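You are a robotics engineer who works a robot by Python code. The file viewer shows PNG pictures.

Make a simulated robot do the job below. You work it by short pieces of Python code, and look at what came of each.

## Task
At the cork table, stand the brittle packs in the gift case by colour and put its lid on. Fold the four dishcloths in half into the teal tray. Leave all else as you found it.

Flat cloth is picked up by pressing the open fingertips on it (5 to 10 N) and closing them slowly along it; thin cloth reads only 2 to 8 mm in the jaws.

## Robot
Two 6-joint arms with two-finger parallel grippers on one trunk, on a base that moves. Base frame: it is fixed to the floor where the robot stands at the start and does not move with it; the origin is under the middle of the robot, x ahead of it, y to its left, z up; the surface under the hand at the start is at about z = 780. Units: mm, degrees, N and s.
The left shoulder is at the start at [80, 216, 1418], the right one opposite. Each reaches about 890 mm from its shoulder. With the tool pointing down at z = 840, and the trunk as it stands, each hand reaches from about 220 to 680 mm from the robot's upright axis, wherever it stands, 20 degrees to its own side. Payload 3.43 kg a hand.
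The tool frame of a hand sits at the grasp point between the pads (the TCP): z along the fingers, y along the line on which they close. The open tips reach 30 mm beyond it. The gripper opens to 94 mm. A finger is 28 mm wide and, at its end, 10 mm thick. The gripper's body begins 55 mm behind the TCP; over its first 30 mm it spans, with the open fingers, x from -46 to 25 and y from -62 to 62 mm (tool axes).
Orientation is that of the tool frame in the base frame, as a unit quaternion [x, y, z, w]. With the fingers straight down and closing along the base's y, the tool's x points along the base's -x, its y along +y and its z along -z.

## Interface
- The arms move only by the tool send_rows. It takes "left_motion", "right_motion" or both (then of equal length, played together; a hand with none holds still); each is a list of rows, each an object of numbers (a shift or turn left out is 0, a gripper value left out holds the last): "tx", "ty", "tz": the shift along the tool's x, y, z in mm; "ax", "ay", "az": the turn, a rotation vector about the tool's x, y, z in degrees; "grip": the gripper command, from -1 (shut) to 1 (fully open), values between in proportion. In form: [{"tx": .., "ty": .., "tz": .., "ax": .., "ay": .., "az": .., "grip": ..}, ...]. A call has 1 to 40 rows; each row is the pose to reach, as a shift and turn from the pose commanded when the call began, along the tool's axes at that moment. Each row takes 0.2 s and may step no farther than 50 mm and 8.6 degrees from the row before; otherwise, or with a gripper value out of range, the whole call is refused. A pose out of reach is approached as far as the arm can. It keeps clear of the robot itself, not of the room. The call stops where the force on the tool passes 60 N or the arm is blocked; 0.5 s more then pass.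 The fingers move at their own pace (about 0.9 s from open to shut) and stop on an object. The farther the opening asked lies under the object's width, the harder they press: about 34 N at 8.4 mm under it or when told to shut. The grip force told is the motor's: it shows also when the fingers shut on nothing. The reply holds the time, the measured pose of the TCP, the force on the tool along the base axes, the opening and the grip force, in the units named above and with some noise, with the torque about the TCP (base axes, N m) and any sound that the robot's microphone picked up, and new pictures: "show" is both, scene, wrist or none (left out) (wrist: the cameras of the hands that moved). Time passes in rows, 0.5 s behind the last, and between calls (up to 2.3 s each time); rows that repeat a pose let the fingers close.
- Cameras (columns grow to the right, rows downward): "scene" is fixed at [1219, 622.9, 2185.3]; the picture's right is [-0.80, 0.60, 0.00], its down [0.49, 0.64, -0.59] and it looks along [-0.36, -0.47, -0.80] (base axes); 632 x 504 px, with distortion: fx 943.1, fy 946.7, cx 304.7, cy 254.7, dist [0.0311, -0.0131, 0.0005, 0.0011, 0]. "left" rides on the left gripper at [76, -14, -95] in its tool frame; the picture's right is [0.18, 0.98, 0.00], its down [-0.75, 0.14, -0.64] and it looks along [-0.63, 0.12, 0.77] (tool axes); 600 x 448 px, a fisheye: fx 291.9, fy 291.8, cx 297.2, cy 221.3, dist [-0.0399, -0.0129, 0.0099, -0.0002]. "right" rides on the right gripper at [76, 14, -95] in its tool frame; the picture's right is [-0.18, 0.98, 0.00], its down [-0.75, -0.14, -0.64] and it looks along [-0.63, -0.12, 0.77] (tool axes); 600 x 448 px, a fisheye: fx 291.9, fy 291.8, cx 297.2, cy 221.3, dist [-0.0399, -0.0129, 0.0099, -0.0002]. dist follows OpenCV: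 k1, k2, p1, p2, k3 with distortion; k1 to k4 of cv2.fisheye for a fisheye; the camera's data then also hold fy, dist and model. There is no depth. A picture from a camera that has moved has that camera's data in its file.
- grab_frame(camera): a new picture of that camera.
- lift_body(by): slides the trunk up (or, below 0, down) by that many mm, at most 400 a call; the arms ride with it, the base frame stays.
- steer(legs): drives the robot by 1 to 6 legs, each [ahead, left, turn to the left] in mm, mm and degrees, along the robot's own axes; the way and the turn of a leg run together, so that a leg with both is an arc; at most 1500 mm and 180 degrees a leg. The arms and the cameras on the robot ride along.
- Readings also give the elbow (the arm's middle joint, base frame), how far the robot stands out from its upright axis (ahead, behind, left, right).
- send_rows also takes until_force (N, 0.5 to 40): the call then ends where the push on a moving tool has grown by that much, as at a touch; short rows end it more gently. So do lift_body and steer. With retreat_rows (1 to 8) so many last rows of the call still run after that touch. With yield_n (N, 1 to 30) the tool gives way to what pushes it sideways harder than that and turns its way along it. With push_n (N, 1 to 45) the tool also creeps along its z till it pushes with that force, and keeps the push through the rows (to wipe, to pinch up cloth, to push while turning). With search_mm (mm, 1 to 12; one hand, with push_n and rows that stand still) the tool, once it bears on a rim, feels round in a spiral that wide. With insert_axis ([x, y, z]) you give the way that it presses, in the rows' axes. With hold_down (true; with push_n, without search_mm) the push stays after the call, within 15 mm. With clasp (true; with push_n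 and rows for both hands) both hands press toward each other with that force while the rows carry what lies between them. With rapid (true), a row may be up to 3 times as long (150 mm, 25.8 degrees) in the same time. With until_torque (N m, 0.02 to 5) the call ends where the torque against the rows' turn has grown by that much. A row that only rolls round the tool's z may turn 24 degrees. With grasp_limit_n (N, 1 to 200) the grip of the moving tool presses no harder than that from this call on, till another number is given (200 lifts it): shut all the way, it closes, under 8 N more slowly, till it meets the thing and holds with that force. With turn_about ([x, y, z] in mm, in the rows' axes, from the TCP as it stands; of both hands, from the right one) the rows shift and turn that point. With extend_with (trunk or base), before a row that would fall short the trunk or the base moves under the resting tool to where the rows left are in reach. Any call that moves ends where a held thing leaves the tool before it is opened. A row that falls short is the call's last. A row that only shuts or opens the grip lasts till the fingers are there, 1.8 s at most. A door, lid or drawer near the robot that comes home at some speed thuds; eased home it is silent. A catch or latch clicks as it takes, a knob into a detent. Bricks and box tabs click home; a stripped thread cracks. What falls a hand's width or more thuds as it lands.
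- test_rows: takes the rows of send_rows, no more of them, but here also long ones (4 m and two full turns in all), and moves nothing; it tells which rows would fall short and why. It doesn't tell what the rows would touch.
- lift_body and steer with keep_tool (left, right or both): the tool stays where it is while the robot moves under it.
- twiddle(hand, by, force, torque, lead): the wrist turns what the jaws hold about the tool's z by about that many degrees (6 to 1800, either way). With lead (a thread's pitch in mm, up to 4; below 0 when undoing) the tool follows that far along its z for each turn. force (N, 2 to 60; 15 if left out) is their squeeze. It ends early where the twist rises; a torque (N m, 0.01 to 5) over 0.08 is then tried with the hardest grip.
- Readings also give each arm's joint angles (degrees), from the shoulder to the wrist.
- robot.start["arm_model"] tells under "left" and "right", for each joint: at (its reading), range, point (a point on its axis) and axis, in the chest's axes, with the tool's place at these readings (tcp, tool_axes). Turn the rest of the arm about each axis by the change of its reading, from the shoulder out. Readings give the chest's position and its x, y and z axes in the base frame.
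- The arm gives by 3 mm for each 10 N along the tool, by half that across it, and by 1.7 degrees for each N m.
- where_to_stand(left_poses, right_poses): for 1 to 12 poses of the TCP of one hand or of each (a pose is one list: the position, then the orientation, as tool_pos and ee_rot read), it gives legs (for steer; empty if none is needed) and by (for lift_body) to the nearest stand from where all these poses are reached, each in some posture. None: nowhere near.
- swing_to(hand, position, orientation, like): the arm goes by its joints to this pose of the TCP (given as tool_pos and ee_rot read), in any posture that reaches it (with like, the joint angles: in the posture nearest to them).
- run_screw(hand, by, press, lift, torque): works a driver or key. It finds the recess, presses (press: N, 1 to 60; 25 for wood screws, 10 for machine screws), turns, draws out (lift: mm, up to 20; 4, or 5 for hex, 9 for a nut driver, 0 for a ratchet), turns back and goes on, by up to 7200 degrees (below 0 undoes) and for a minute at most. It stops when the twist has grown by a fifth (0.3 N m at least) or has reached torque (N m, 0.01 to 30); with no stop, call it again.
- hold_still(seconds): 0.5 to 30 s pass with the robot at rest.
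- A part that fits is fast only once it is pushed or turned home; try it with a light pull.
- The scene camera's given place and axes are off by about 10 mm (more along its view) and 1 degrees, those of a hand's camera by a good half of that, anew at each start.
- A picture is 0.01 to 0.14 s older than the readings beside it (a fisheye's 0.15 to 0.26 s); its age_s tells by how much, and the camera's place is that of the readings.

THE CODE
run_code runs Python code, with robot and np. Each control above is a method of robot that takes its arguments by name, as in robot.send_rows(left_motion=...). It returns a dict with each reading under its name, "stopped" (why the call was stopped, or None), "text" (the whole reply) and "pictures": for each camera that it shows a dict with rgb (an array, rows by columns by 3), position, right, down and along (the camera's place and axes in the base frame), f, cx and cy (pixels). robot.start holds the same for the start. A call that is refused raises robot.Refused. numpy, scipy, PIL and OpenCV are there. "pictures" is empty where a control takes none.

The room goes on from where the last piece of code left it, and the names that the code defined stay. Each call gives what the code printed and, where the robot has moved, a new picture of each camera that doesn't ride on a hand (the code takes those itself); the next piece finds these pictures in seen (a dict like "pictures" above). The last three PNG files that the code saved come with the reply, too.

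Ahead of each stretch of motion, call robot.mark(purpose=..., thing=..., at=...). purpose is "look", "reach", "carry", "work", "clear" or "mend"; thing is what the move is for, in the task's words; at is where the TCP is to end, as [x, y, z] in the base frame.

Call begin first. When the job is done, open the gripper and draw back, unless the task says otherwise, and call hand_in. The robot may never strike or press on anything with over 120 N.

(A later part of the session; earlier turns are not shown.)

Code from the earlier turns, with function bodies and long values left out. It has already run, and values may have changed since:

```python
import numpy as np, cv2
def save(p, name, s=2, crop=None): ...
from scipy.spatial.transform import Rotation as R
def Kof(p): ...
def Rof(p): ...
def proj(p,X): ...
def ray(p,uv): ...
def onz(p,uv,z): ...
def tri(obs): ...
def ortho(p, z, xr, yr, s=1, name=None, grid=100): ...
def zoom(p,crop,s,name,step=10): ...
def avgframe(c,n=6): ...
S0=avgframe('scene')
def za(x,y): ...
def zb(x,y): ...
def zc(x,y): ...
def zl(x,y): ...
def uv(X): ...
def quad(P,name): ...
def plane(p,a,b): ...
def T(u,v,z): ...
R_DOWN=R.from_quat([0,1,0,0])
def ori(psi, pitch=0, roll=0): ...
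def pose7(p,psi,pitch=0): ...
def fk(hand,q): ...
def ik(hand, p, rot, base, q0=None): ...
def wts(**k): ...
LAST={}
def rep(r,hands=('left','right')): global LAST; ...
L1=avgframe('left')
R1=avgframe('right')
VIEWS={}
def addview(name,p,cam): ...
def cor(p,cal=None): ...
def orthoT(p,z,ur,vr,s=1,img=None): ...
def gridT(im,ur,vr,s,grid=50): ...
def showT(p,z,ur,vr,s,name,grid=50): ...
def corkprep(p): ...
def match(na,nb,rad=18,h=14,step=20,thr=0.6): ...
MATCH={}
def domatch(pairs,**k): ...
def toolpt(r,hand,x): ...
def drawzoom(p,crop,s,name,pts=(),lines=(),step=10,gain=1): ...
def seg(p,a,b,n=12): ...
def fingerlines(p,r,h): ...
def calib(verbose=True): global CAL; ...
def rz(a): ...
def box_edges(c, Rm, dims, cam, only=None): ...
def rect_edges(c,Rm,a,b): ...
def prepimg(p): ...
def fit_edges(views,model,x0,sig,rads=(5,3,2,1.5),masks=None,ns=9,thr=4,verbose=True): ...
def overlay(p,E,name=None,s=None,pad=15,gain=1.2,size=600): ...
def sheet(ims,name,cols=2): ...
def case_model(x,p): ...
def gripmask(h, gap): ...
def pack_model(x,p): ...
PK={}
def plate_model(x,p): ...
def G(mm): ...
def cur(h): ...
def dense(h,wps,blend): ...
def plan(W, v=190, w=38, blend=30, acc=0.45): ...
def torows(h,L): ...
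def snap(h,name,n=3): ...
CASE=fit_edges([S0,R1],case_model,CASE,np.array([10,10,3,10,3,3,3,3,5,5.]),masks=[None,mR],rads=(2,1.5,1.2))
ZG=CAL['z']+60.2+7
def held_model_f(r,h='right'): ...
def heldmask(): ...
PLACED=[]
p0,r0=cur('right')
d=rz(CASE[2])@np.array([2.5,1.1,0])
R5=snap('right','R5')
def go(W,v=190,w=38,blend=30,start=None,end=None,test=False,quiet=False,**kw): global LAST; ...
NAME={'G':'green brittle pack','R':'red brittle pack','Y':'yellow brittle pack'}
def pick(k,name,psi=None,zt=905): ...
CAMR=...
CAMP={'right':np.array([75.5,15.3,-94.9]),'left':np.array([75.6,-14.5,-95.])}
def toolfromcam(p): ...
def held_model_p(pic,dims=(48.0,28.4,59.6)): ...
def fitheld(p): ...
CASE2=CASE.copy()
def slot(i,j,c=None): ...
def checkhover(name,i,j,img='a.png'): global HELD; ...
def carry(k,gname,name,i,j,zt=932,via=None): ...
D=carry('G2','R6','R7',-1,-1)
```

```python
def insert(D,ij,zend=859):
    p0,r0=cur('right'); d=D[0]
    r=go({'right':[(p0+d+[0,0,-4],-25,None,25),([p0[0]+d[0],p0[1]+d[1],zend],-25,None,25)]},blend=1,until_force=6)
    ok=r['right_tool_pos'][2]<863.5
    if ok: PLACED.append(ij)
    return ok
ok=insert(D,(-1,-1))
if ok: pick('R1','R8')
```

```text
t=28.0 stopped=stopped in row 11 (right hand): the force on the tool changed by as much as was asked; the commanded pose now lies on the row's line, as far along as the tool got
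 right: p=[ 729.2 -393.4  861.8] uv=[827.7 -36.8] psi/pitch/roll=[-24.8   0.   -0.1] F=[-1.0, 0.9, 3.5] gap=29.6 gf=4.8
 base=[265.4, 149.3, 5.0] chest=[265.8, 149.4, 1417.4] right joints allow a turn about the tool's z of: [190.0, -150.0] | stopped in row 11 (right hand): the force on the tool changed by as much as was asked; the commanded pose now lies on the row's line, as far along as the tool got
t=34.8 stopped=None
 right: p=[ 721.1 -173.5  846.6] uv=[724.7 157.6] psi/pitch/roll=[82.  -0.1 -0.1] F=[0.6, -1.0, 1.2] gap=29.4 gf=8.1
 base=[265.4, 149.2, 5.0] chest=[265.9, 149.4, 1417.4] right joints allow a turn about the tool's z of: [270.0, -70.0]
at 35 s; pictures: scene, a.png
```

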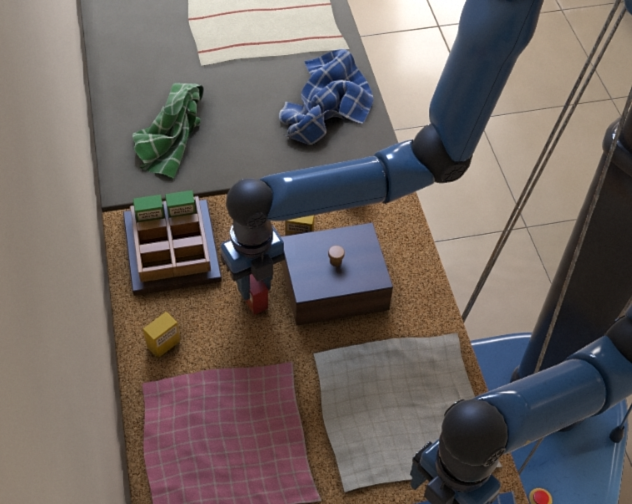

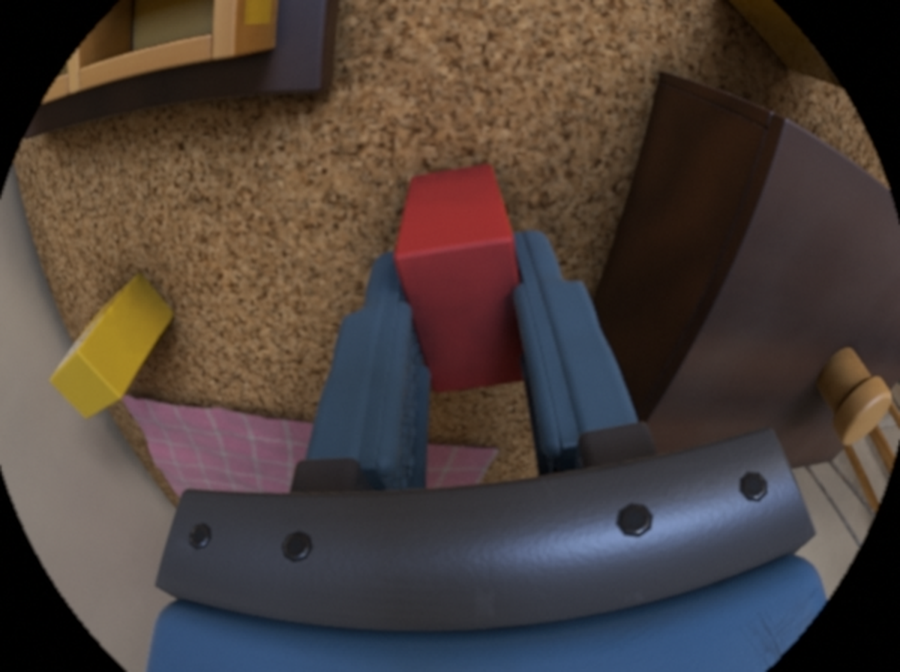

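```python
D=carry('R1','R8','R9',1,0)
```

```text
[-0.17  1.05 36.62  0.02  0.51  0.1 ] n 60 med 0.41 sd [0.11 0.08 0.18 0.16 0.1  0.17]
t=39.6 stopped=None
 right: p=[ 805.4 -371.3  898.7] uv=[886.7  16.2] psi/pitch/roll=[-25.   -0.    0.2] F=[-0.6, 1.0, 1.6] gap=29.2 gf=8.2
 base=[265.4, 149.3, 5.0] chest=[266.1, 149.2, 1417.4] right joints allow a turn about the tool's z of: [180.0, -160.0]
[ 0.57  0.7  36.29 -0.03 -0.66 -0.07] n 62 med 0.15 sd [0.09 0.08 0.14 0.15 0.09 0.18]
[ 778.53 -358.22  -24.91  823.54   52.78   32.9    59.15   52.16  126.1   152.34] n 110 med 0.18 sd [0.07 0.05 0.06 0.17 0.05 0.04 0.05 0.04 0.05 0.05]
case shift [-0.1 -0.3  0.1 -0.7] slot-bottom (case axes) [ 0.5 -0.4] bottom z 832.3 pack ypr [-24.8  -0.6   0.2]
at 40 s; pictures: scene, a.png
```

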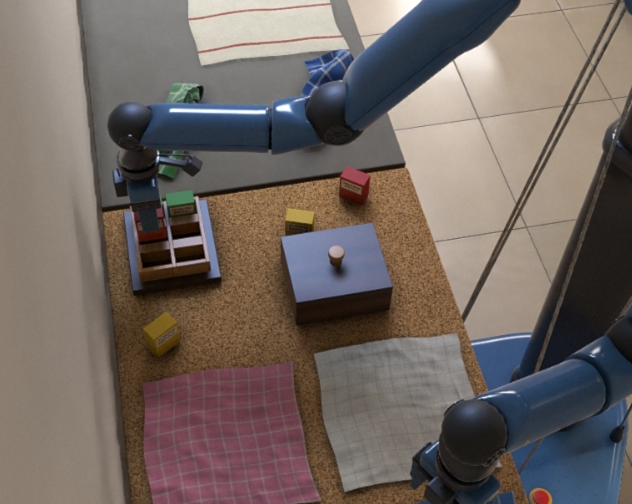

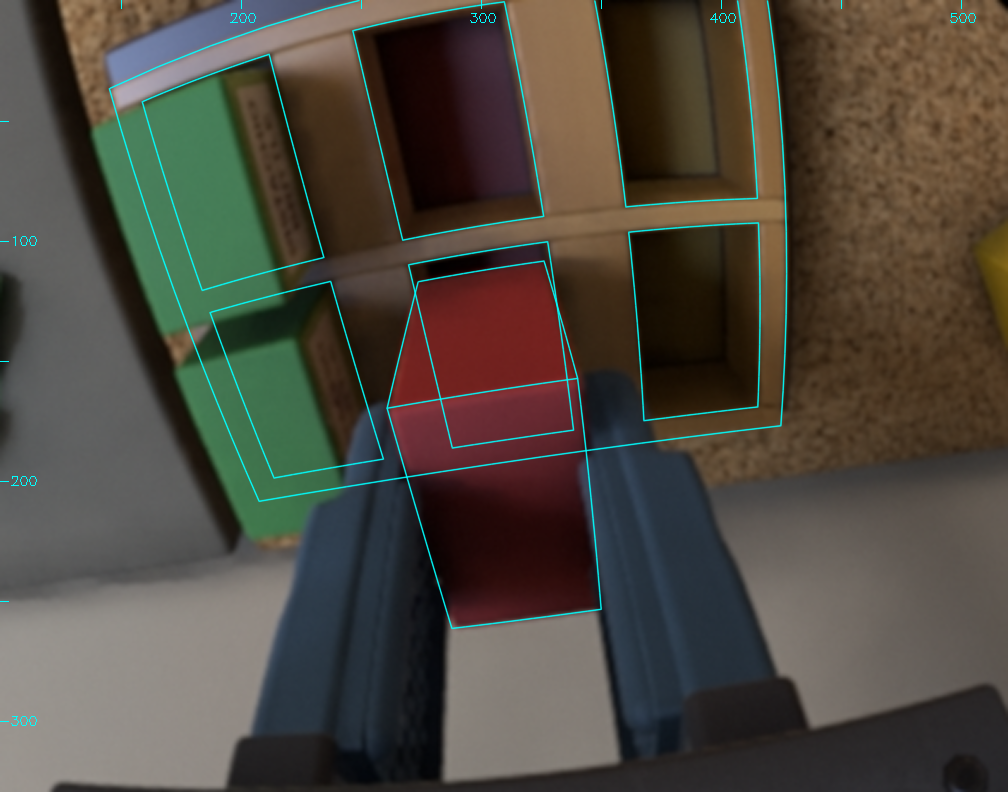

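```python
def pick(k,name,psi=None,zt=905,zt2=None,via=None):
    x=PK[k]; p0,r0=cur('right'); psi=x[2] if psi is None else psi
    robot.mark(purpose='clear',thing='brittle pack in the gift case',at=[p0[0],p0[1],zt])
    robot.send_rows(right_motion=[{'grip':G(40)}])
    robot.mark(purpose='reach',thing=NAME[k[0]],at=[x[0],x[1],ZG])
    r=go({'right':[([p0[0],p0[1],zt+8],None,None,130)]+(via or [])+[([x[0],x[1],zt2 or zt],psi,46),([x[0],x[1],ZG],None,None,110)]},blend=[22]+[50]*len(via or [])+[28],end=[None,0],grasp_limit_n=7)
    p=snap('right',name); save(p,'a.png',1.5); return p
ok=insert(D,(1,0))
if ok: pick('Y1','R10')
```

```text
t=42.0 stopped=None
 right: p=[ 805.8 -372.2  862.6] uv=[887.5  15.6] psi/pitch/roll=[-25.   -0.    0.1] F=[-1.7, 1.6, 6.9] gap=29.2 gf=8.7
 base=[265.4, 149.3, 5.0] chest=[265.2, 150.2, 1417.5] right joints allow a turn about the tool's z of: [180.0, -160.0]
t=47.4 stopped=None
 right: p=[ 895.9 -192.7  842.7] uv=[890.5 216.4] psi/pitch/roll=[ 6.9 -0.1 -0.1] F=[-1.6, 0.7, 1.4] gap=33.6 gf=8.1
 base=[265.4, 149.3, 5.0] chest=[265.9, 149.4, 1417.4] right joints allow a turn about the tool's z of: [190.0, -150.0]
at 47 s; pictures: scene, a.png
```

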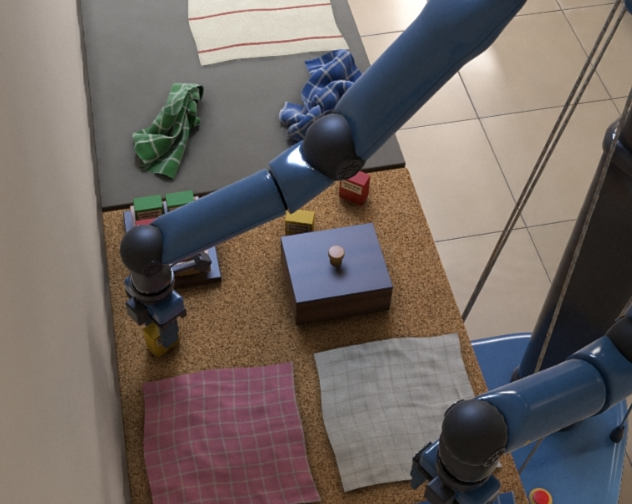

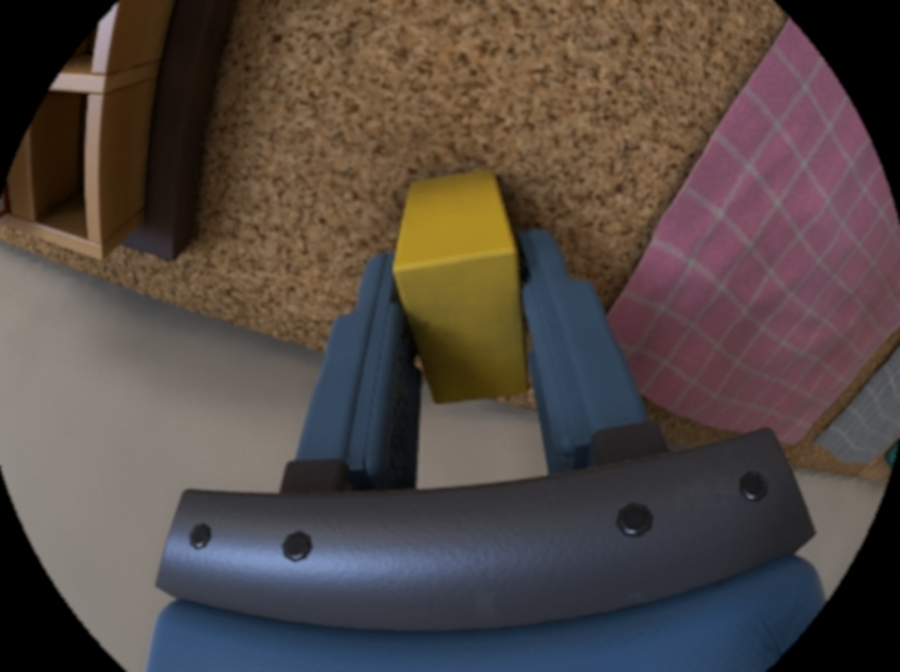

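```python
rep(robot.hold_still(seconds=0.5),('right',))
p=snap('right','R10'); zoom(p,(200,80,420,330),4,'a.png',20)
```

```text
t=47.9 stopped=None
 right: p=[ 895.9 -192.7  842.7] uv=[890.5 216.4] psi/pitch/roll=[ 6.9 -0.1 -0.1] F=[-1.5, 0.7, 1.1] gap=33.6 gf=7.9
 base=[265.4, 149.3, 5.0] chest=[265.9, 149.4, 1417.4]
at 48 s; pictures: scene, a.png
```

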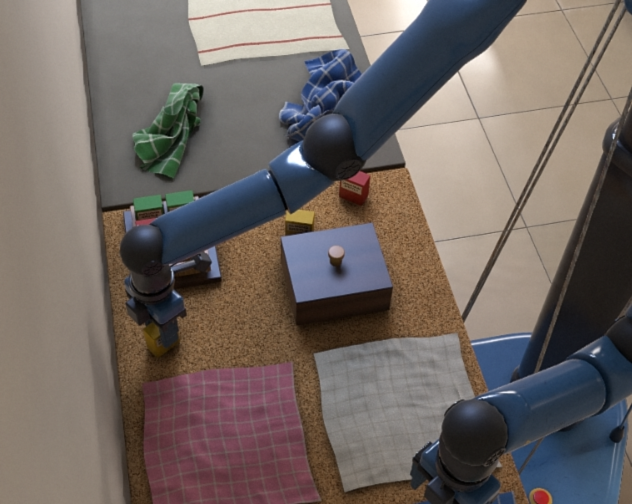

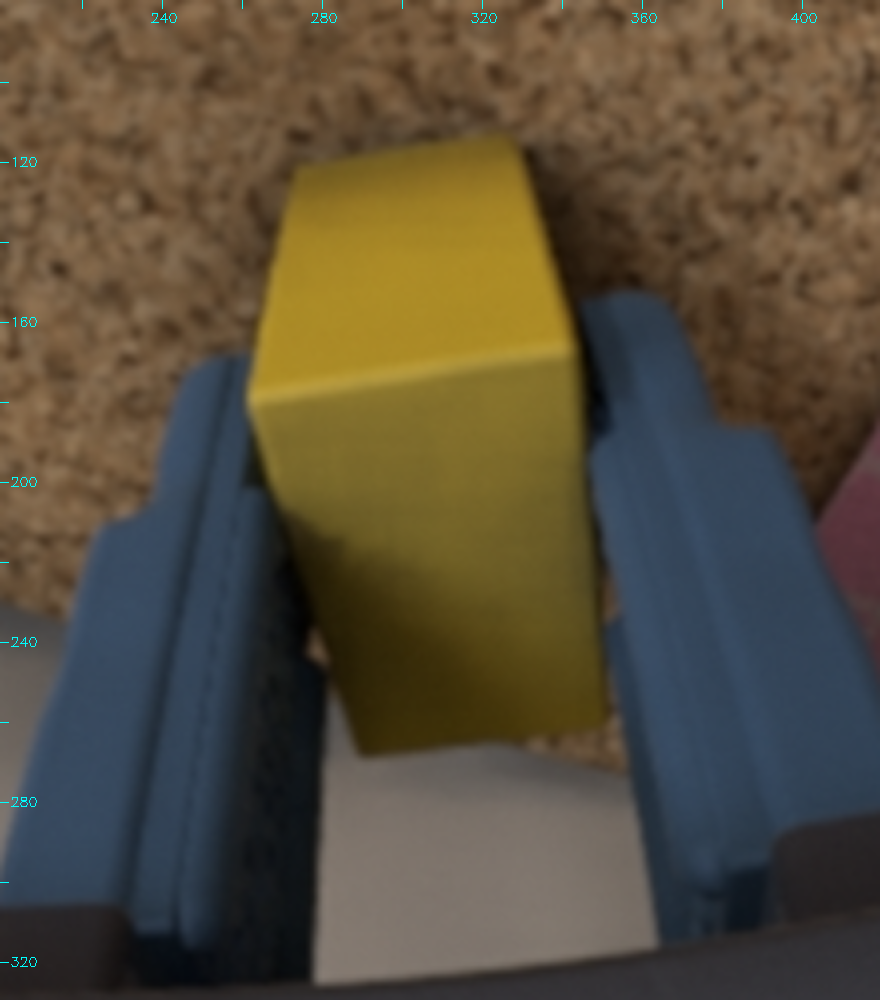

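```python
robot.mark(purpose='mend',thing='yellow brittle pack',at=[895.9,-192.7,846.5])
r=robot.send_rows(right_motion=[{'grip':G(39)},{'tz':-3.9},{'tz':-3.9},{'tz':-3.9,'grip':-1}],grasp_limit_n=7); rep(r,('right',))
p=snap('right','R10'); save(p,'a.png',1.5)
```

```text
t=50.1 stopped=None
 right: p=[ 896.4 -192.9  846.8] uv=[891.  216.5] psi/pitch/roll=[ 6.9 -0.2  0. ] F=[-1.8, 1.1, 0.6] gap=29.4 gf=8.4
 base=[265.4, 149.3, 5.0] chest=[265.9, 149.4, 1417.4] right joints allow a turn about the tool's z of: [190.0, -150.0]
at 50 s; pictures: scene, a.png
```

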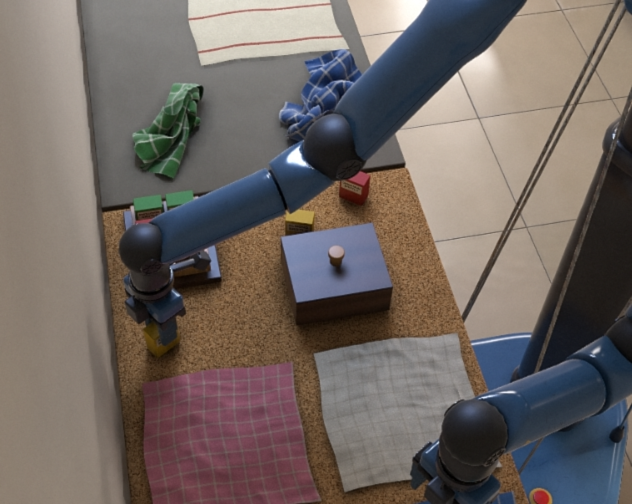

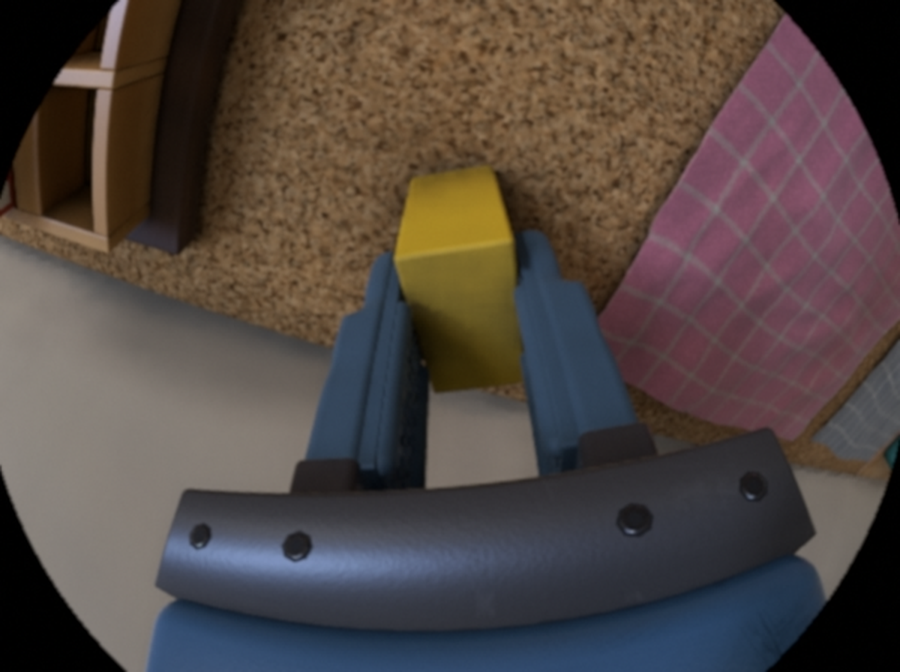

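```python
ZG=847.0
def pick(k,name,psi=None,zt=905,zt2=None,via=None):
    global LAST
    x=PK[k]; p0,r0=cur('right'); psi=x[2] if psi is None else psi
    robot.mark(purpose='clear',thing='brittle pack in the gift case',at=[p0[0],p0[1],zt])
    LAST=robot.send_rows(right_motion=[{'grip':G(40)}]); p0,r0=cur('right'); print('released at',p0,LAST['right_finger_gap'])
    robot.mark(purpose='reach',thing=NAME[k[0]],at=[x[0],x[1],ZG])
    r=go({'right':[([p0[0],p0[1],zt+8],None,None,130)]+(via or [])+[([x[0],x[1],zt2 or zt],psi,46),([x[0],x[1],ZG],None,None,110)]},blend=[22]+[50]*len(via or [])+[28],end=[None,0],grasp_limit_n=7)
    p=snap('right',name); save(p,'a.png',1.5); return p
D=carry('Y1','R10','R11',1,1,zt=922)
```

```text
[-0.65  0.81 36.86  0.04  0.58  0.09] n 62 med 0.33 sd [0.11 0.1  0.16 0.17 0.09 0.18]
t=52.8 stopped=None
 right: p=[ 826.2 -324.1  899.5] uv=[884.9  67.8] psi/pitch/roll=[-24.6   0.   -0.2] F=[0.0, 1.4, 1.8] gap=29.2 gf=8.5
 base=[265.4, 149.3, 5.0] chest=[266.0, 149.0, 1417.4] right joints allow a turn about the tool's z of: [170.0, -160.0]
[ 0.26  0.8  36.11  0.23 -0.8   0.01] n 64 med 0.09 sd [0.09 0.08 0.14 0.14 0.09 0.17]
[ 778.45 -358.29  -24.68  823.62   52.76   32.93   59.19   52.14  126.09  152.34] n 94 med 0.25 sd [0.08 0.07 0.09 0.18 0.05 0.05 0.05 0.05 0.05 0.05]
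case shift [-0.2 -0.4  0.3 -0.6] slot-bottom (case axes) [0.9 0.7] bottom z 833.3 pack ypr [-24.6  -0.8  -0.4]
at 53 s; pictures: scene, a.png
```

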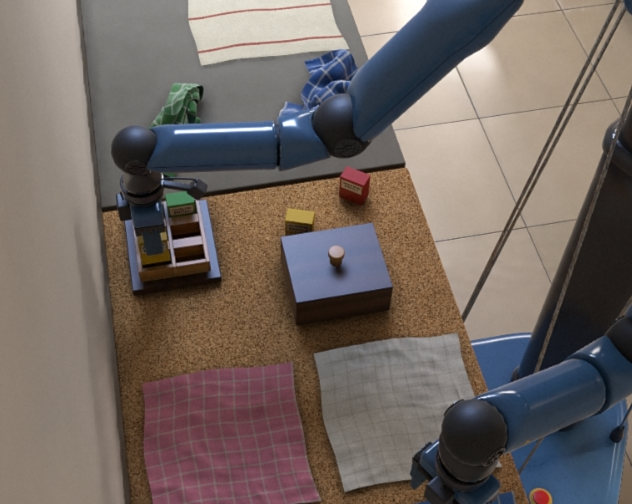

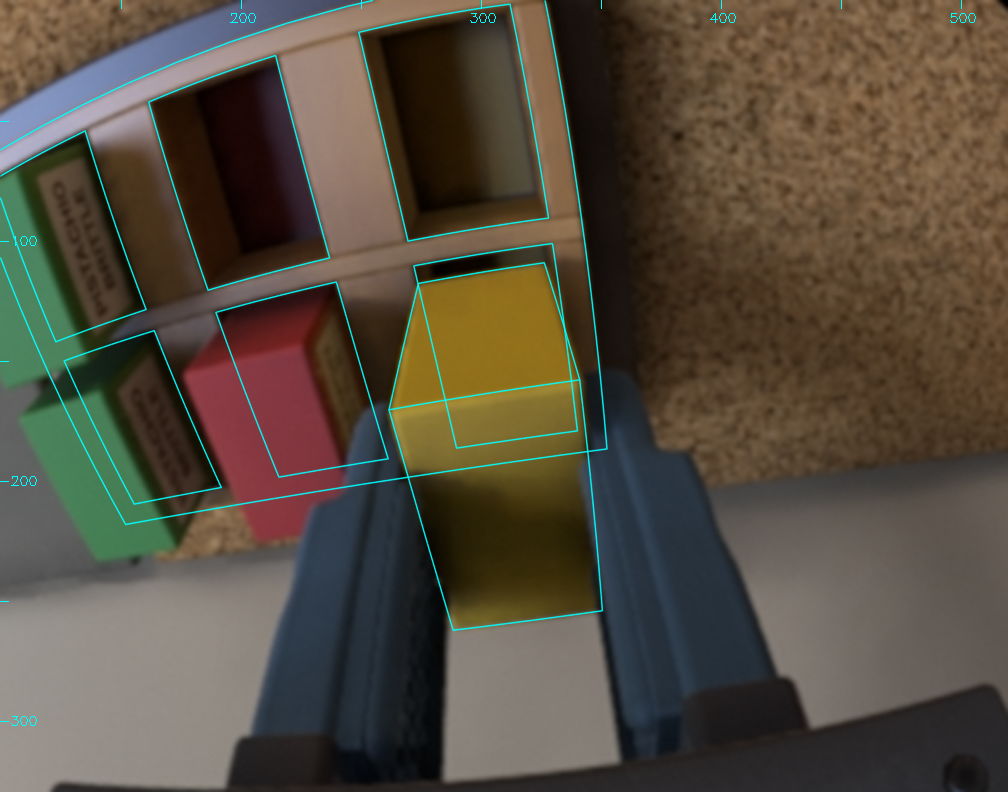

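```python
def insert(D,ij,zend=861.8):
    p0,r0=cur('right'); d=D[0]
    r=go({'right':[(p0+d+[0,0,-4],-25,None,25),([p0[0]+d[0],p0[1]+d[1],zend],-25,None,25)]},blend=1,until_force=6)
    ok=r['right_tool_pos'][2]<zend+2.5
    if ok: PLACED.append(ij)
    return ok
ok=insert(D,(1,1))
x=PK['R2'];p0,_=cur('right')
go({'right':[([p0[0],p0[1],913],None,None,130),([x[0],x[1],905],x[2],46),([x[0],x[1],ZG],None,None,110)]},blend=[22,28],test=True);
```

```text
t=55.0 stopped=None
 right: p=[ 827.8 -323.4  862.9] uv=[886.   69.1] psi/pitch/roll=[-25.1   0.1   0.2] F=[-1.1, 1.4, 3.0] gap=29.4 gf=8.2
 base=[265.4, 149.3, 5.0] chest=[266.0, 149.3, 1417.4] right joints allow a turn about the tool's z of: [170.0, -160.0]
17 rows: right hand would fall short: row 11, 12, 13, 14, 15, 16, 17 (row 11: the arm would meet the robot's body; short by 5.0 mm and 0.0 degrees; no clear posture reaches the last pose from here; it does with the base 71.0 mm ahead and 71.0 to the left; it does with the tool turned by [10.0, 28.0, 0.0] degrees about the base axes; with extend_with the robot looks for a place from which the rows are in reach)
at 55 s; pictures: scene
```

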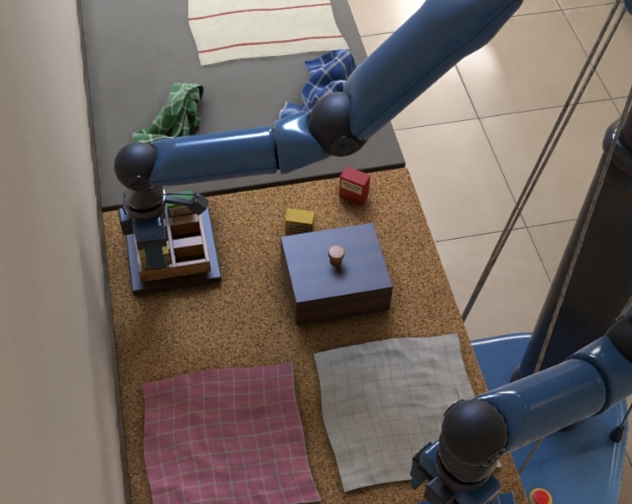

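```python
S2=avgframe('scene'); addview('S2',S2,'scene')
zoom(S2,(440,0,632,504),2.6,'a.png',20)
CUR_BASE=[265.4,149.3,5.0]
x=PK['R2'];y2=PK['Y2']
ps=[pose7([x[0],x[1],847],x[2]),pose7([x[0],x[1],930],x[2]),pose7([y2[0],y2[1],847],y2[2]),pose7(list(slot(-1,0)[:2])+[861],-25),pose7(list(slot(-1,1)[:2])+[861],-25),pose7([586,-119,885],-70),pose7([778.6,-358,897],20),pose7([778.6,-358,975],20)]
wts(right_poses=ps); wts(right_poses=ps[:5]); wts(right_poses=ps[2:])
for base in [(265,149,5,1418),(265,149,-10,1418),(255,149,-15,1418),(250,149,-20,1418),(240,149,-10,1418)]:
    print(base,uv(np.array([base[0],base[1],0])))
    for p in ps:
        q,e=ik('right',p[:3],R.from_quat(p[3:]),base); print('  ',np.array(p[:3]),q,round(e,1),'elbow',fk('right',q)[2][3])
# elbow at the first row that fell short
pl=plan({'right':[([p0[0],p0[1],913],None,None,130),([x[0],x[1],905],x[2],46),([x[0],x[1],ZG],None,None,110)]},blend=[22,28])['right']
for i in (8,9,10,11):
    q,e=ik('right',pl[i][0],pl[i][1],(265.4,149.3,5,1417.4)); print(i+1,pl[i][0],q,fk('right',q)[2][3])
```

```text
[[0.0, 75.0, 0.0]] 0.0 -> [258.9 224. ] 5.0 uv [135.6 314.3]
[[75.0, 75.0, 0.0]] 0.0 -> [333.6 230.6] 5.0 uv [200.  352.8]
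[[75.0, 0.0, 0.0], [0.0, 0.0, -15.0]] 0.0 -> [340.1 155.8] -10.0 uv [238.4 288.3]
(265, 149, 5, 1418) [[173.7 249.5   0. ]]
   [ 430.9 -260.2  847. ] [ 76.4 -22.9   0.  116.3  -0.  -93.4  -7.1] 0.0 elbow [  54.7 -111.8 -348.1]
   [ 430.9 -260.2  930. ] [  76.4  -21.8    0.   130.5   -0.  -108.8   -7.1] 0.0 elbow [  56.2 -118.3 -350. ]
   [ 571.3 -243.3  847. ] [ 46.6 -12.4   0.  108.3  -0.  -95.9   3.8] 0.0 elbow [  51.2 -185.5 -361.7]
   [ 751.8 -345.4  861. ] [ 41.4  21.    0.   70.8  -0.  -91.8 -11.4] 0.0 elbow [ 203.  -324.2 -324.9]
   [ 773.8 -298.1  861. ] [ 35.2  19.6   0.   72.9  -0.  -92.5  -5.2] 0.0 elbow [ 207.5 -305.8 -328.7]
   [ 586. -119.  885.] [  20.1  -19.8    0.   121.    -0.  -101.2   54.9] 0.0 elbow [  -2.7 -185.4 -353.3]
   [ 778.6 -358.   897. ] [ 40.8  26.    0.   69.4  -0.  -95.4 -55.8] 0.0 elbow [ 225.4 -341.1 -309.1]
   [ 778.6 -358.   975. ] [  40.8   27.3    0.    81.4   -0.  -108.7  -55.8] 0.0 elbow [ 230.7 -345.7 -304.7]
(265, 149, -10, 1418) [[173.7 249.5   0. ]]
   [ 430.9 -260.2  847. ] [ 45.7 -21.4   0.  115.3  -0.  -93.9   8.6] 0.0 elbow [  11.5 -145.6 -350.7]
   [ 430.9 -260.2  930. ] [  45.7  -20.2    0.   129.5   -0.  -109.2    8.6] 0.0 elbow [  16.6 -150.8 -352.7]
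   [ 571.3 -243.3  847. ] [ 22.1  -6.9   0.  103.2  -0.  -96.3  13.3] 0.0 elbow [  73.6 -213.1 -364. ]
   [ 751.8 -345.4  861. ] [ 21.   28.3   0.   59.2  -0.  -87.5  -6. ] 0.0 elbow [ 270.7 -289.  -301.1]
   [ 773.8 -298.1  861. ] [ 15.3  27.7   0.   60.2  -0.  -87.9  -0.3] 0.0 elbow [ 274.  -268.6 -303.3]
   [ 586. -119.  885.] [  -1.5  -11.3    0.   114.1   -0.  -102.8   61.5] 0.0 elbow [  45.  -216.5 -362.4]
   [ 778.6 -358.   897. ] [ 20.7  33.7   0.   56.6  -0.  -90.3 -50.7] 0.0 elbow [ 296.7 -297.6 -280.6]
   [ 778.6 -358.   975. ] [  20.7   33.9    0.    70.3   -0.  -104.2  -50.7] 0.0 elbow [ 297.4 -297.9 -280. ]
(255, 149, -15, 1418) [[164.7 245.1   0. ]]
   [ 430.9 -260.2  847. ] [ 34.4 -18.8   0.  113.5  -0.  -94.6  15. ] 0.0 elbow [  12.1 -169.3 -354.7]
   [ 430.9 -260.2  930. ] [  34.4  -17.5    0.   127.4   -0.  -110.    15. ] 0.0 elbow [  19.1 -174.1 -356.6]
   [ 571.3 -243.3  847. ] [ 14.   -3.1   0.   99.3  -0.  -96.2  16.4] 0.0 elbow [  97.  -219.9 -363.6]
   [ 751.8 -345.4  861. ] [ 14.2  34.    0.   49.5  -0.  -83.5  -4.2] 0.0 elbow [ 306.  -272.7 -279.5]
   [ 773.8 -298.1  861. ] [  8.7  33.7   0.   50.1  -0.  -83.8   1.3] 0.0 elbow [ 308.8 -250.5 -280.8]
   [ 586. -119.  885.] [  -7.8   -6.7    0.   109.8    0.  -103.1   62.8] 0.0 elbow [  74.5 -216.3 -364. ]
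   [ 778.6 -358.   897. ] [ 14.   39.8   0.   45.7  -0.  -85.5 -49. ] 0.0 elbow [ 332.6 -278.5 -254.3]
   [ 778.6 -358.   975. ] [  14.    38.6    0.    61.9   -0.  -100.5  -49. ] 0.0 elbow [ 327.5 -277.2 -259.6]
(250, 149, -20, 1418) [[160.2 243.    0. ]]
   [ 430.9 -260.2  847. ] [ 24.9 -16.2   0.  111.5  -0.  -95.2  19.4] 0.0 elbow [  20.2 -187.9 -358.1]
   [ 430.9 -260.2  930. ] [  24.9  -14.8    0.   125.3   -0.  -110.5   19.4] 0.0 elbow [  28.6 -191.8 -359.7]
   [ 571.3 -243.3  847. ] [  6.9   0.4   0.   95.5  -0.  -95.9  18.5] 0.0 elbow [ 118.9 -220.3 -361.9]
   [ 751.8 -345.4  861. ] [  7.9  40.3   0.   38.2  -0.  -78.5  -2.9] 0.0 elbow [ 339.7 -251.4 -252.4]
   [ 773.8 -298.1  861. ] [  2.6  40.2   0.   38.4  -0.  -78.5   2.4] 0.0 elbow [ 341.6 -227.3 -252.7]
   [ 586. -119.  885.] [ -13.5   -2.8    0.   105.8    0.  -103.    63.5] 0.0 elbow [  98.6 -211.1 -363.5]
   [ 778.6 -358.   897. ] [  7.7  47.3   0.   31.6  -0.  -78.9 -47.7] 0.0 elbow [ 368.5 -254.7 -218.4]
   [ 778.6 -358.   975. ] [  7.7  43.4   0.   53.1  -0.  -96.5 -47.7] 0.0 elbow [ 353.3 -252.7 -237.4]
(240, 149, -10, 1418) [[151.2 238.6   0. ]]
   [ 430.9 -260.2  847. ] [ 40.7 -19.    0.  113.6  -0.  -94.6  13.7] 0.0 elbow [  16.9 -161.5 -354.5]
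   [ 430.9 -260.2  930. ] [  40.7  -17.7    0.   127.6   -0.  -109.9   13.7] 0.0 elbow [  23.2 -166.9 -356.3]
   [ 571.3 -243.3  847. ] [ 19.8  -3.5   0.   99.8  -0.  -96.2  15.6] 0.0 elbow [  93.7 -220.6 -363.7]
   [ 751.8 -345.4  861. ] [ 19.7  33.3   0.   50.8  -0.  -84.1  -4.7] 0.0 elbow [ 296.1 -292.9 -282.4]
   [ 773.8 -298.1  861. ] [ 14.1  32.8   0.   51.6  -0.  -84.4   0.8] 0.0 elbow [ 300.5 -271.2 -284.1]
   [ 586. -119.  885.] [  -2.2   -7.4    0.   110.5   -0.  -103.1   62.2] 0.0 elbow [  69.9 -216.  -363.9]
   [ 778.6 -358.   897. ] [ 19.4  39.    0.   47.2  -0.  -86.2 -49.4] 0.0 elbow [ 322.  -301.1 -258. ]
   [ 778.6 -358.   975. ] [  19.4   38.     0.    63.    -0.  -101.   -49.4] 0.0 elbow [ 317.9 -299.6 -262.3]
9 [ 599.3 -287.   908.4] [  49.2   -3.6    0.   111.     0.1 -107.4    3.5] [  89.1 -226.3 -363.8]
10 [ 562.4 -281.1  907.7] [  53.3   -8.3    0.   115.6    0.1 -107.3    3.1] [  70.3 -202.9 -363.7]
11 [ 525.4 -275.2  906.9] [  58.3  -12.8    0.   119.5    0.1 -106.7    1.7] [  56.5 -177.9 -361.4]
12 [ 488.5 -269.3  906.2] [  64.4  -17.     0.   122.8    0.  -105.8   -0.7] [  49.3 -152.  -357.2]
at 55 s; pictures: scene, a.png
```

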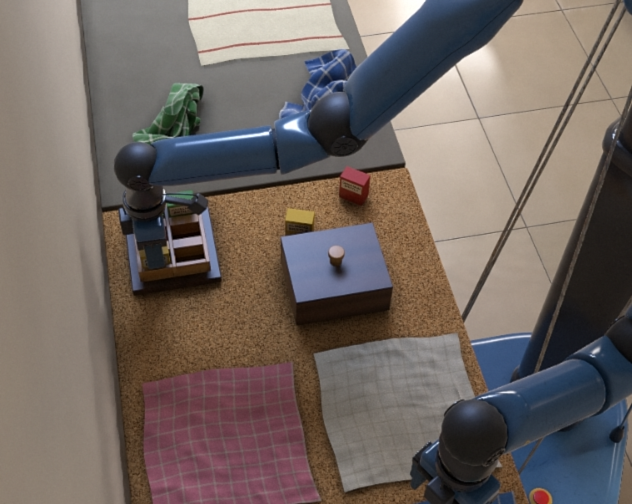

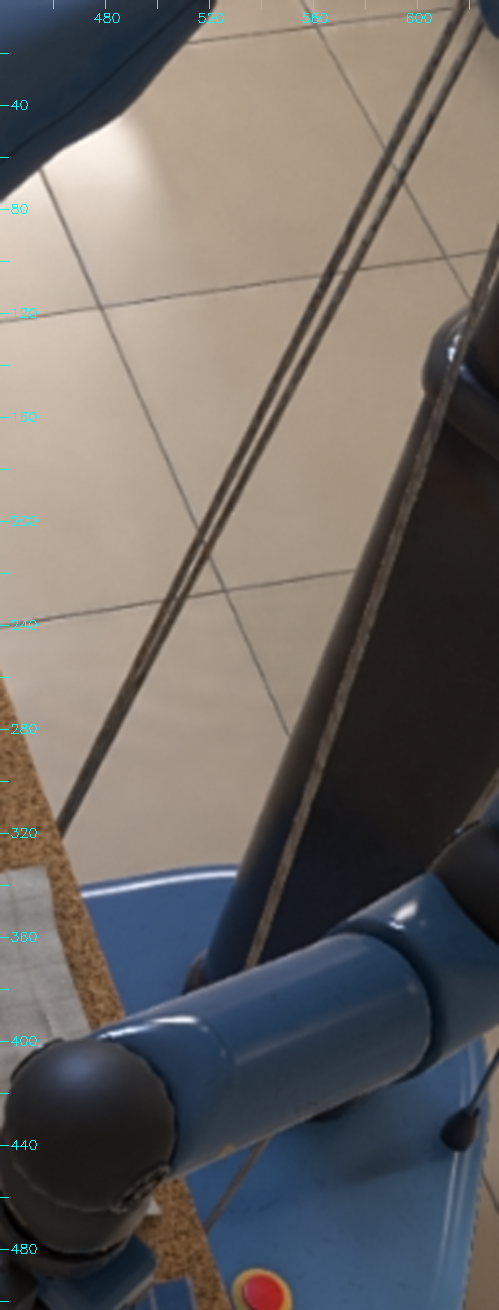

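```python
def plane_r(p,a,b,base):
    n,d=plane(cor(p),a,b); Rb=rz(base[2]); return Rb.T@n, d-n@np.array([base[0],base[1],0])
def zz(x,y): return (x/2.6+440-.5,y/2.6-.5)
def z0(x,y): return (x/2.6+430-.5,y/2.6-.5)
B0=(0,0,0);B1=(265.4,149.3,5.0)
cords={'L a':(plane_r(S0,z0(236,1012),z0(370,642),B0),plane_r(S2,zz(252,965),zz(494,255),B1)),
'L b':(plane_r(S0,z0(243,1012),z0(485,628),B0),plane_r(S2,zz(208,1228),zz(268,1140),B1)),
'R a':(plane_r(S0,z0(212,512),z0(462,5),B0),plane_r(S2,zz(62,832),zz(460,5),B1)),
'R b':(plane_r(S0,z0(222,517),z0(492,8),B0),plane_r(S2,zz(64,834),zz(478,35),B1))}
for k,((n1,d1),(n2,d2)) in cords.items():
    print(k,[np.linalg.solve(np.array([n1,n2,[0,0,1]]),[d1,d2,z]) for z in (300,700,780,1200,1600)])
zoom(VIEWS['R2'],(510,260,600,380),8,'a.png'); zoom(VIEWS['R3'],(510,270,600,390),8,'b.png'); zoom(R1,(530,230,600,330),9,'c.png')
```

```text
L a [array([221. , 106.8, 300. ]), array([140.5,  53.7, 700. ]), array([124.4,  43.1, 780. ]), array([  40. ,  -12.6, 1200. ]), array([ -40.5,  -65.6, 1600. ])]
L b [array([209.1, 104.4, 300. ]), array([152.2, 121.6, 700. ]), array([140.9, 125. , 780. ]), array([  81.2,  143.1, 1200. ]), array([  24.4,  160.3, 1600. ])]
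R a [array([ 209.8, -129. ,  300. ]), array([ 129.7, -118.1,  700. ]), array([ 113.6, -115.9,  780. ]), array([  29.5, -104.4, 1200. ]), array([ -50.7,  -93.5, 1600. ])]
R b [array([ 141.1, -160.7,  300. ]), array([  56.2, -143.1,  700. ]), array([  39.2, -139.6,  780. ]), array([ -49.9, -121.1, 1200. ]), array([-134.8, -103.6, 1600. ])]
at 55 s; pictures: a.png, b.png, c.png
```

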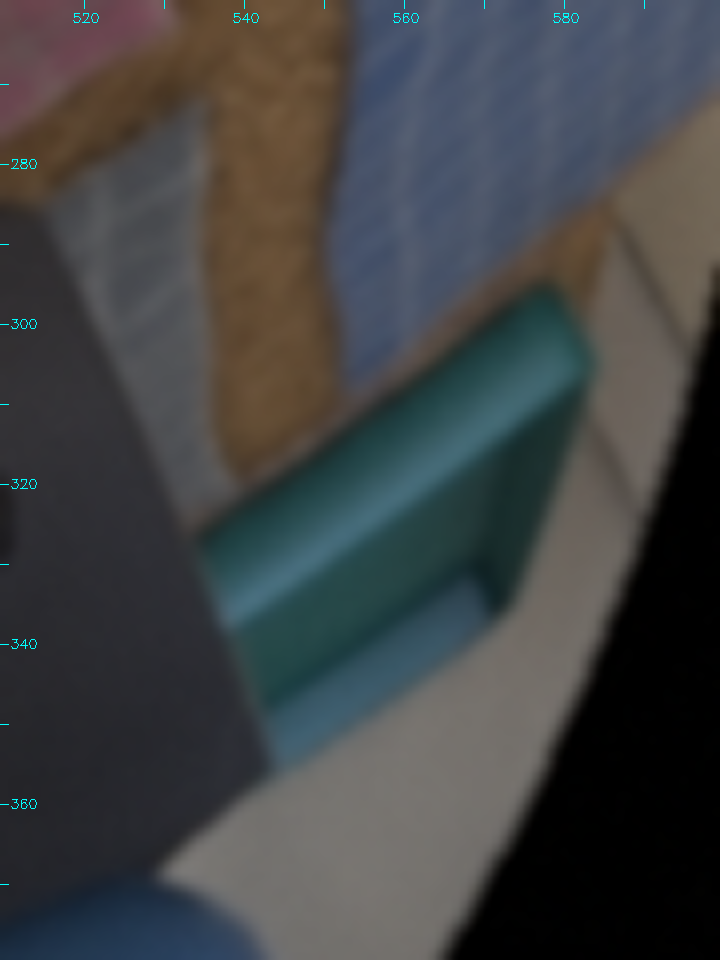

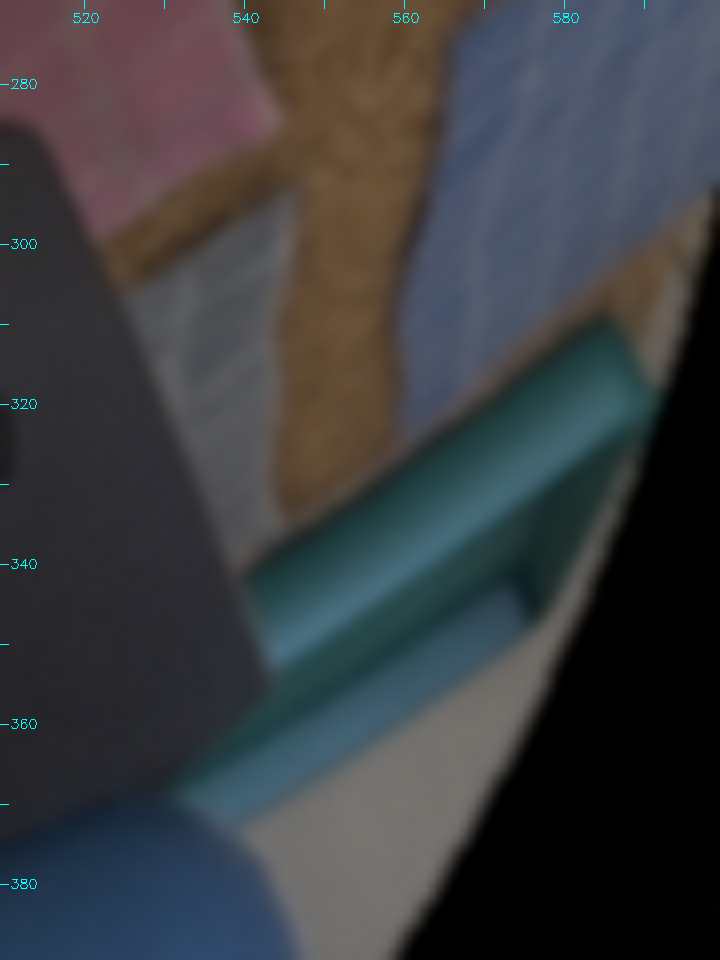

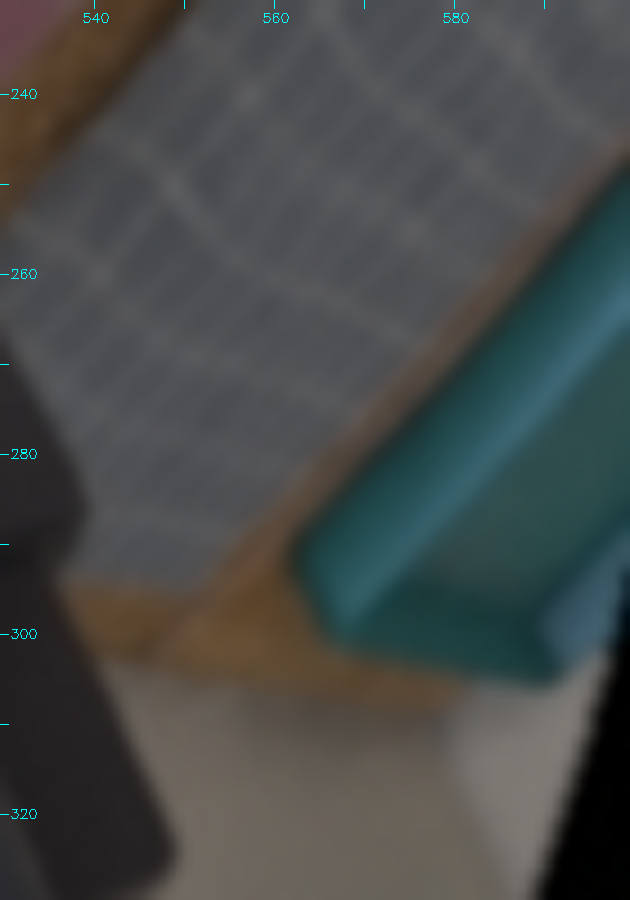

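```python
TH=np.radians(-25.0); U=np.array([np.cos(TH),np.sin(TH),0]);V=np.array([-np.sin(TH),np.cos(TH),0])
MATCH.clear()
prs=[('S0','R0'),('S0','R1'),('S0','L0'),('S0','L1'),('L0','R0'),('L0','R1')]+[('S0',n) for n in('R3','R6','R7','R8','R9','R10','R11')]+[('R1',n) for n in('R3','R6','R7','R8','R10','R11')]+[('R8','R7'),('R8','R11'),('R8','R3'),('R10','R11'),('R6','R8')]
domatch(prs,thr=.65,rad=5,step=14); calib()
for z in (779,795,805,815):
    print(z,'R2',uv(onz(cor(VIEWS['R2']),[(577.5,295),(583.5,305),(572,337),(543.5,356),(585,285)],z))[:,:2].round().tolist(),'R1',uv(onz(cor(R1),[(561.5,291),(567,301.5),(592,306),(580,308.5)],z))[:,:2].round().tolist(),'L1',uv(onz(cor(L1),[(305,304),(390,250),(395,268),(335,305)],z))[:,:2].round().tolist())
```

```text
S0 R0 70 [0.  0.3] [0.2 0.2] 0.86
S0 R1 74 [0.5 0.3] [0.2 0.3] 0.85
S0 L0 87 [-0.2 -0.3] [0.2 0.1] 0.87
S0 L1 3 [0.3 0.3] [0.5 0.6] 0.82
L0 R0 12 [-0.1  1. ] [0.4 0.7] 0.81
L0 R1 5 [0.  0.9] [0.3 0.5] 0.72
S0 R3 56 [-0.8 -0.7] [0.4 0.8] 0.85
S0 R6 64 [-1.  -0.6] [0.2 0.3] 0.85
S0 R7 42 [-0.6  0.2] [0.2 0.2] 0.83
S0 R8 62 [-1.1 -0.4] [0.2 0.3] 0.85
S0 R9 50 [-0.1  0.4] [0.5 0.4] 0.82
S0 R10 42 [-1.3 -0.4] [0.2 0.2] 0.85
S0 R11 61 [0.3 0.2] [0.5 0.3] 0.84
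R1 R3 82 [-1.3 -0.9] [0.5 1.1] 0.93
R1 R6 79 [-1.5 -1.1] [0.3 0.6] 0.93
R1 R7 56 [-1.2 -0.2] [0.3 0.2] 0.89
R1 R8 73 [-1.5 -0.8] [0.2 0.2] 0.93
R1 R10 43 [-1.7 -0.7] [0.2 0.2] 0.91
R1 R11 55 [-0.3 -0.3] [0.4 0.3] 0.9
R8 R7 77 [0.4 0.6] [0.1 0.1] 0.91
R8 R11 72 [1.  0.6] [0.2 0.1] 0.94
R8 R3 60 [ 0.2 -0.2] [0.2 0.1] 0.95
R10 R11 54 [1.3 0.5] [0.2 0.3] 0.91
R6 R8 77 [-0.1  0.3] [0.1 0.1] 0.94
scene [-3.19  2.17 18.72  0.03 -0.19  0.95] +- [1.64 1.37 1.44 0.04 0.05 0.05]
left [-3.16 -4.65  1.61  0.01 -0.14  0.49] +- [0.48 0.48 0.81 0.08 0.09 0.08]
right [-5.89 -4.52 11.25 -0.17 -0.02  0.3 ] +- [0.24 0.43 0.61 0.04 0.04 0.05]
z [778.3] +- [0.73]
rms 0.31023735095801175 finger [-1.35 -0.96  0.76  1.41 -2.56 -1.22 -1.9   1.7   0.1  -1.18 -0.47  0.54 -0.35 -1.47 -2.68  0.75]
779 R2 [[568.0, 866.0], [528.0, 1007.0], [533.0, 1382.0], [674.0, 1365.0], [546.0, 838.0]] R1 [[920.0, 869.0], [950.0, 996.0], [946.0, 1360.0], [969.0, 1218.0]] L1 [[785.0, 857.0], [611.0, 861.0], [629.0, 900.0], [755.0, 898.0]]
795 R2 [[584.0, 806.0], [548.0, 935.0], [552.0, 1278.0], [681.0, 1263.0], [563.0, 780.0]] R1 [[908.0, 819.0], [936.0, 938.0], [933.0, 1278.0], [954.0, 1145.0]] L1 [[767.0, 841.0], [603.0, 844.0], [620.0, 881.0], [739.0, 880.0]]
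805 R2 [[593.0, 768.0], [560.0, 890.0], [564.0, 1213.0], [685.0, 1199.0], [574.0, 744.0]] R1 [[901.0, 788.0], [928.0, 901.0], [924.0, 1227.0], [945.0, 1100.0]] L1 [[756.0, 830.0], [598.0, 834.0], [615.0, 869.0], [729.0, 868.0]]
815 R2 [[603.0, 731.0], [571.0, 845.0], [575.0, 1149.0], [689.0, 1135.0], [586.0, 708.0]] R1 [[893.0, 757.0], [919.0, 865.0], [916.0, 1176.0], [935.0, 1054.0]] L1 [[745.0, 820.0], [594.0, 824.0], [610.0, 857.0], [719.0, 856.0]]
at 55 s; pictures: none, as the robot has not moved
```

```python
def basepose():
    c=LAST['chest position']; a=LAST['chest axes'][0]
    return np.array([c[0],c[1],np.degrees(np.arctan2(a[1],a[0]))])
def legs_to(targets,b=None):
    b=basepose() if b is None else np.array(b,float); L=[]
    for u,v,phi in targets:
        X=T(u,v,0); hd=-25+phi; d=(rz(b[2]).T@(X-[b[0],b[1],0]))[:2]; t=np.radians(hd-b[2])
        if abs(t)>1e-4: d=np.linalg.solve(np.array([[np.sin(t),-(1-np.cos(t))],[1-np.cos(t),np.sin(t)]])/t,d)
        L.append([round(float(d[0]),1),round(float(d[1]),1),round(float(np.degrees(t)),2)]); b=np.array([X[0],X[1],hd])
    return L
def baseuv(): b=basepose(); return np.r_[uv(np.r_[b[:2],0])[0][:2],b[2]+25]
p0,_=cur('right')
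robot.mark(purpose='clear',thing='yellow brittle pack',at=[p0[0],p0[1],915])
go({'right':[([p0[0],p0[1],915],None,None,130)]},start=[40])
x=PK['R2']
robot.mark(purpose='reach',thing='red brittle pack',at=[x[0],x[1],ZG])
L=legs_to([(208,400,0)]); print(L)
r=robot.steer(legs=L); rep(r); print(baseuv())
go({'right':[([x[0],x[1],905],x[2],46),([x[0],x[1],ZG],None,None,110)]},blend=28,test=True)
L2=snap('left','L2');R12=snap('right','R12');save(L2,'a.png');save(R12,'b.png')
```

```text
t=57.0 stopped=None
 right: p=[ 827.4 -323.3  914.3] uv=[886.5  56.7] psi/pitch/roll=[-25.1   0.1   0.2] F=[-0.5, 0.4, -0.2] gap=40.3 gf=0.0
 base=[265.4, 149.3, 5.0] chest=[266.1, 149.3, 1417.4] right joints allow a turn about the tool's z of: [170.0, -160.0]
[[69.0, 140.9, -29.93]]
t=59.1 stopped=None
 left: p=[880.  196.8 963.5] uv=[714.4 550.3] psi/pitch/roll=[-25.   -0.    0.1] F=[2.3, 0.0, 0.4] gap=94.1 gf=0.0
 right: p=[ 607.3 -416.8  913.7] uv=[ 726.5 -121.1] psi/pitch/roll=[-55.    0.1   0.3] F=[0.5, 1.4, 0.2] gap=40.3 gf=0.1
 base=[355.7, 277.7, -25.1] chest=[355.8, 272.2, 1417.4] 
[207.4 397.1   0. ]
11 rows: every row is in reach
at 59 s; pictures: scene, a.png, b.png
```

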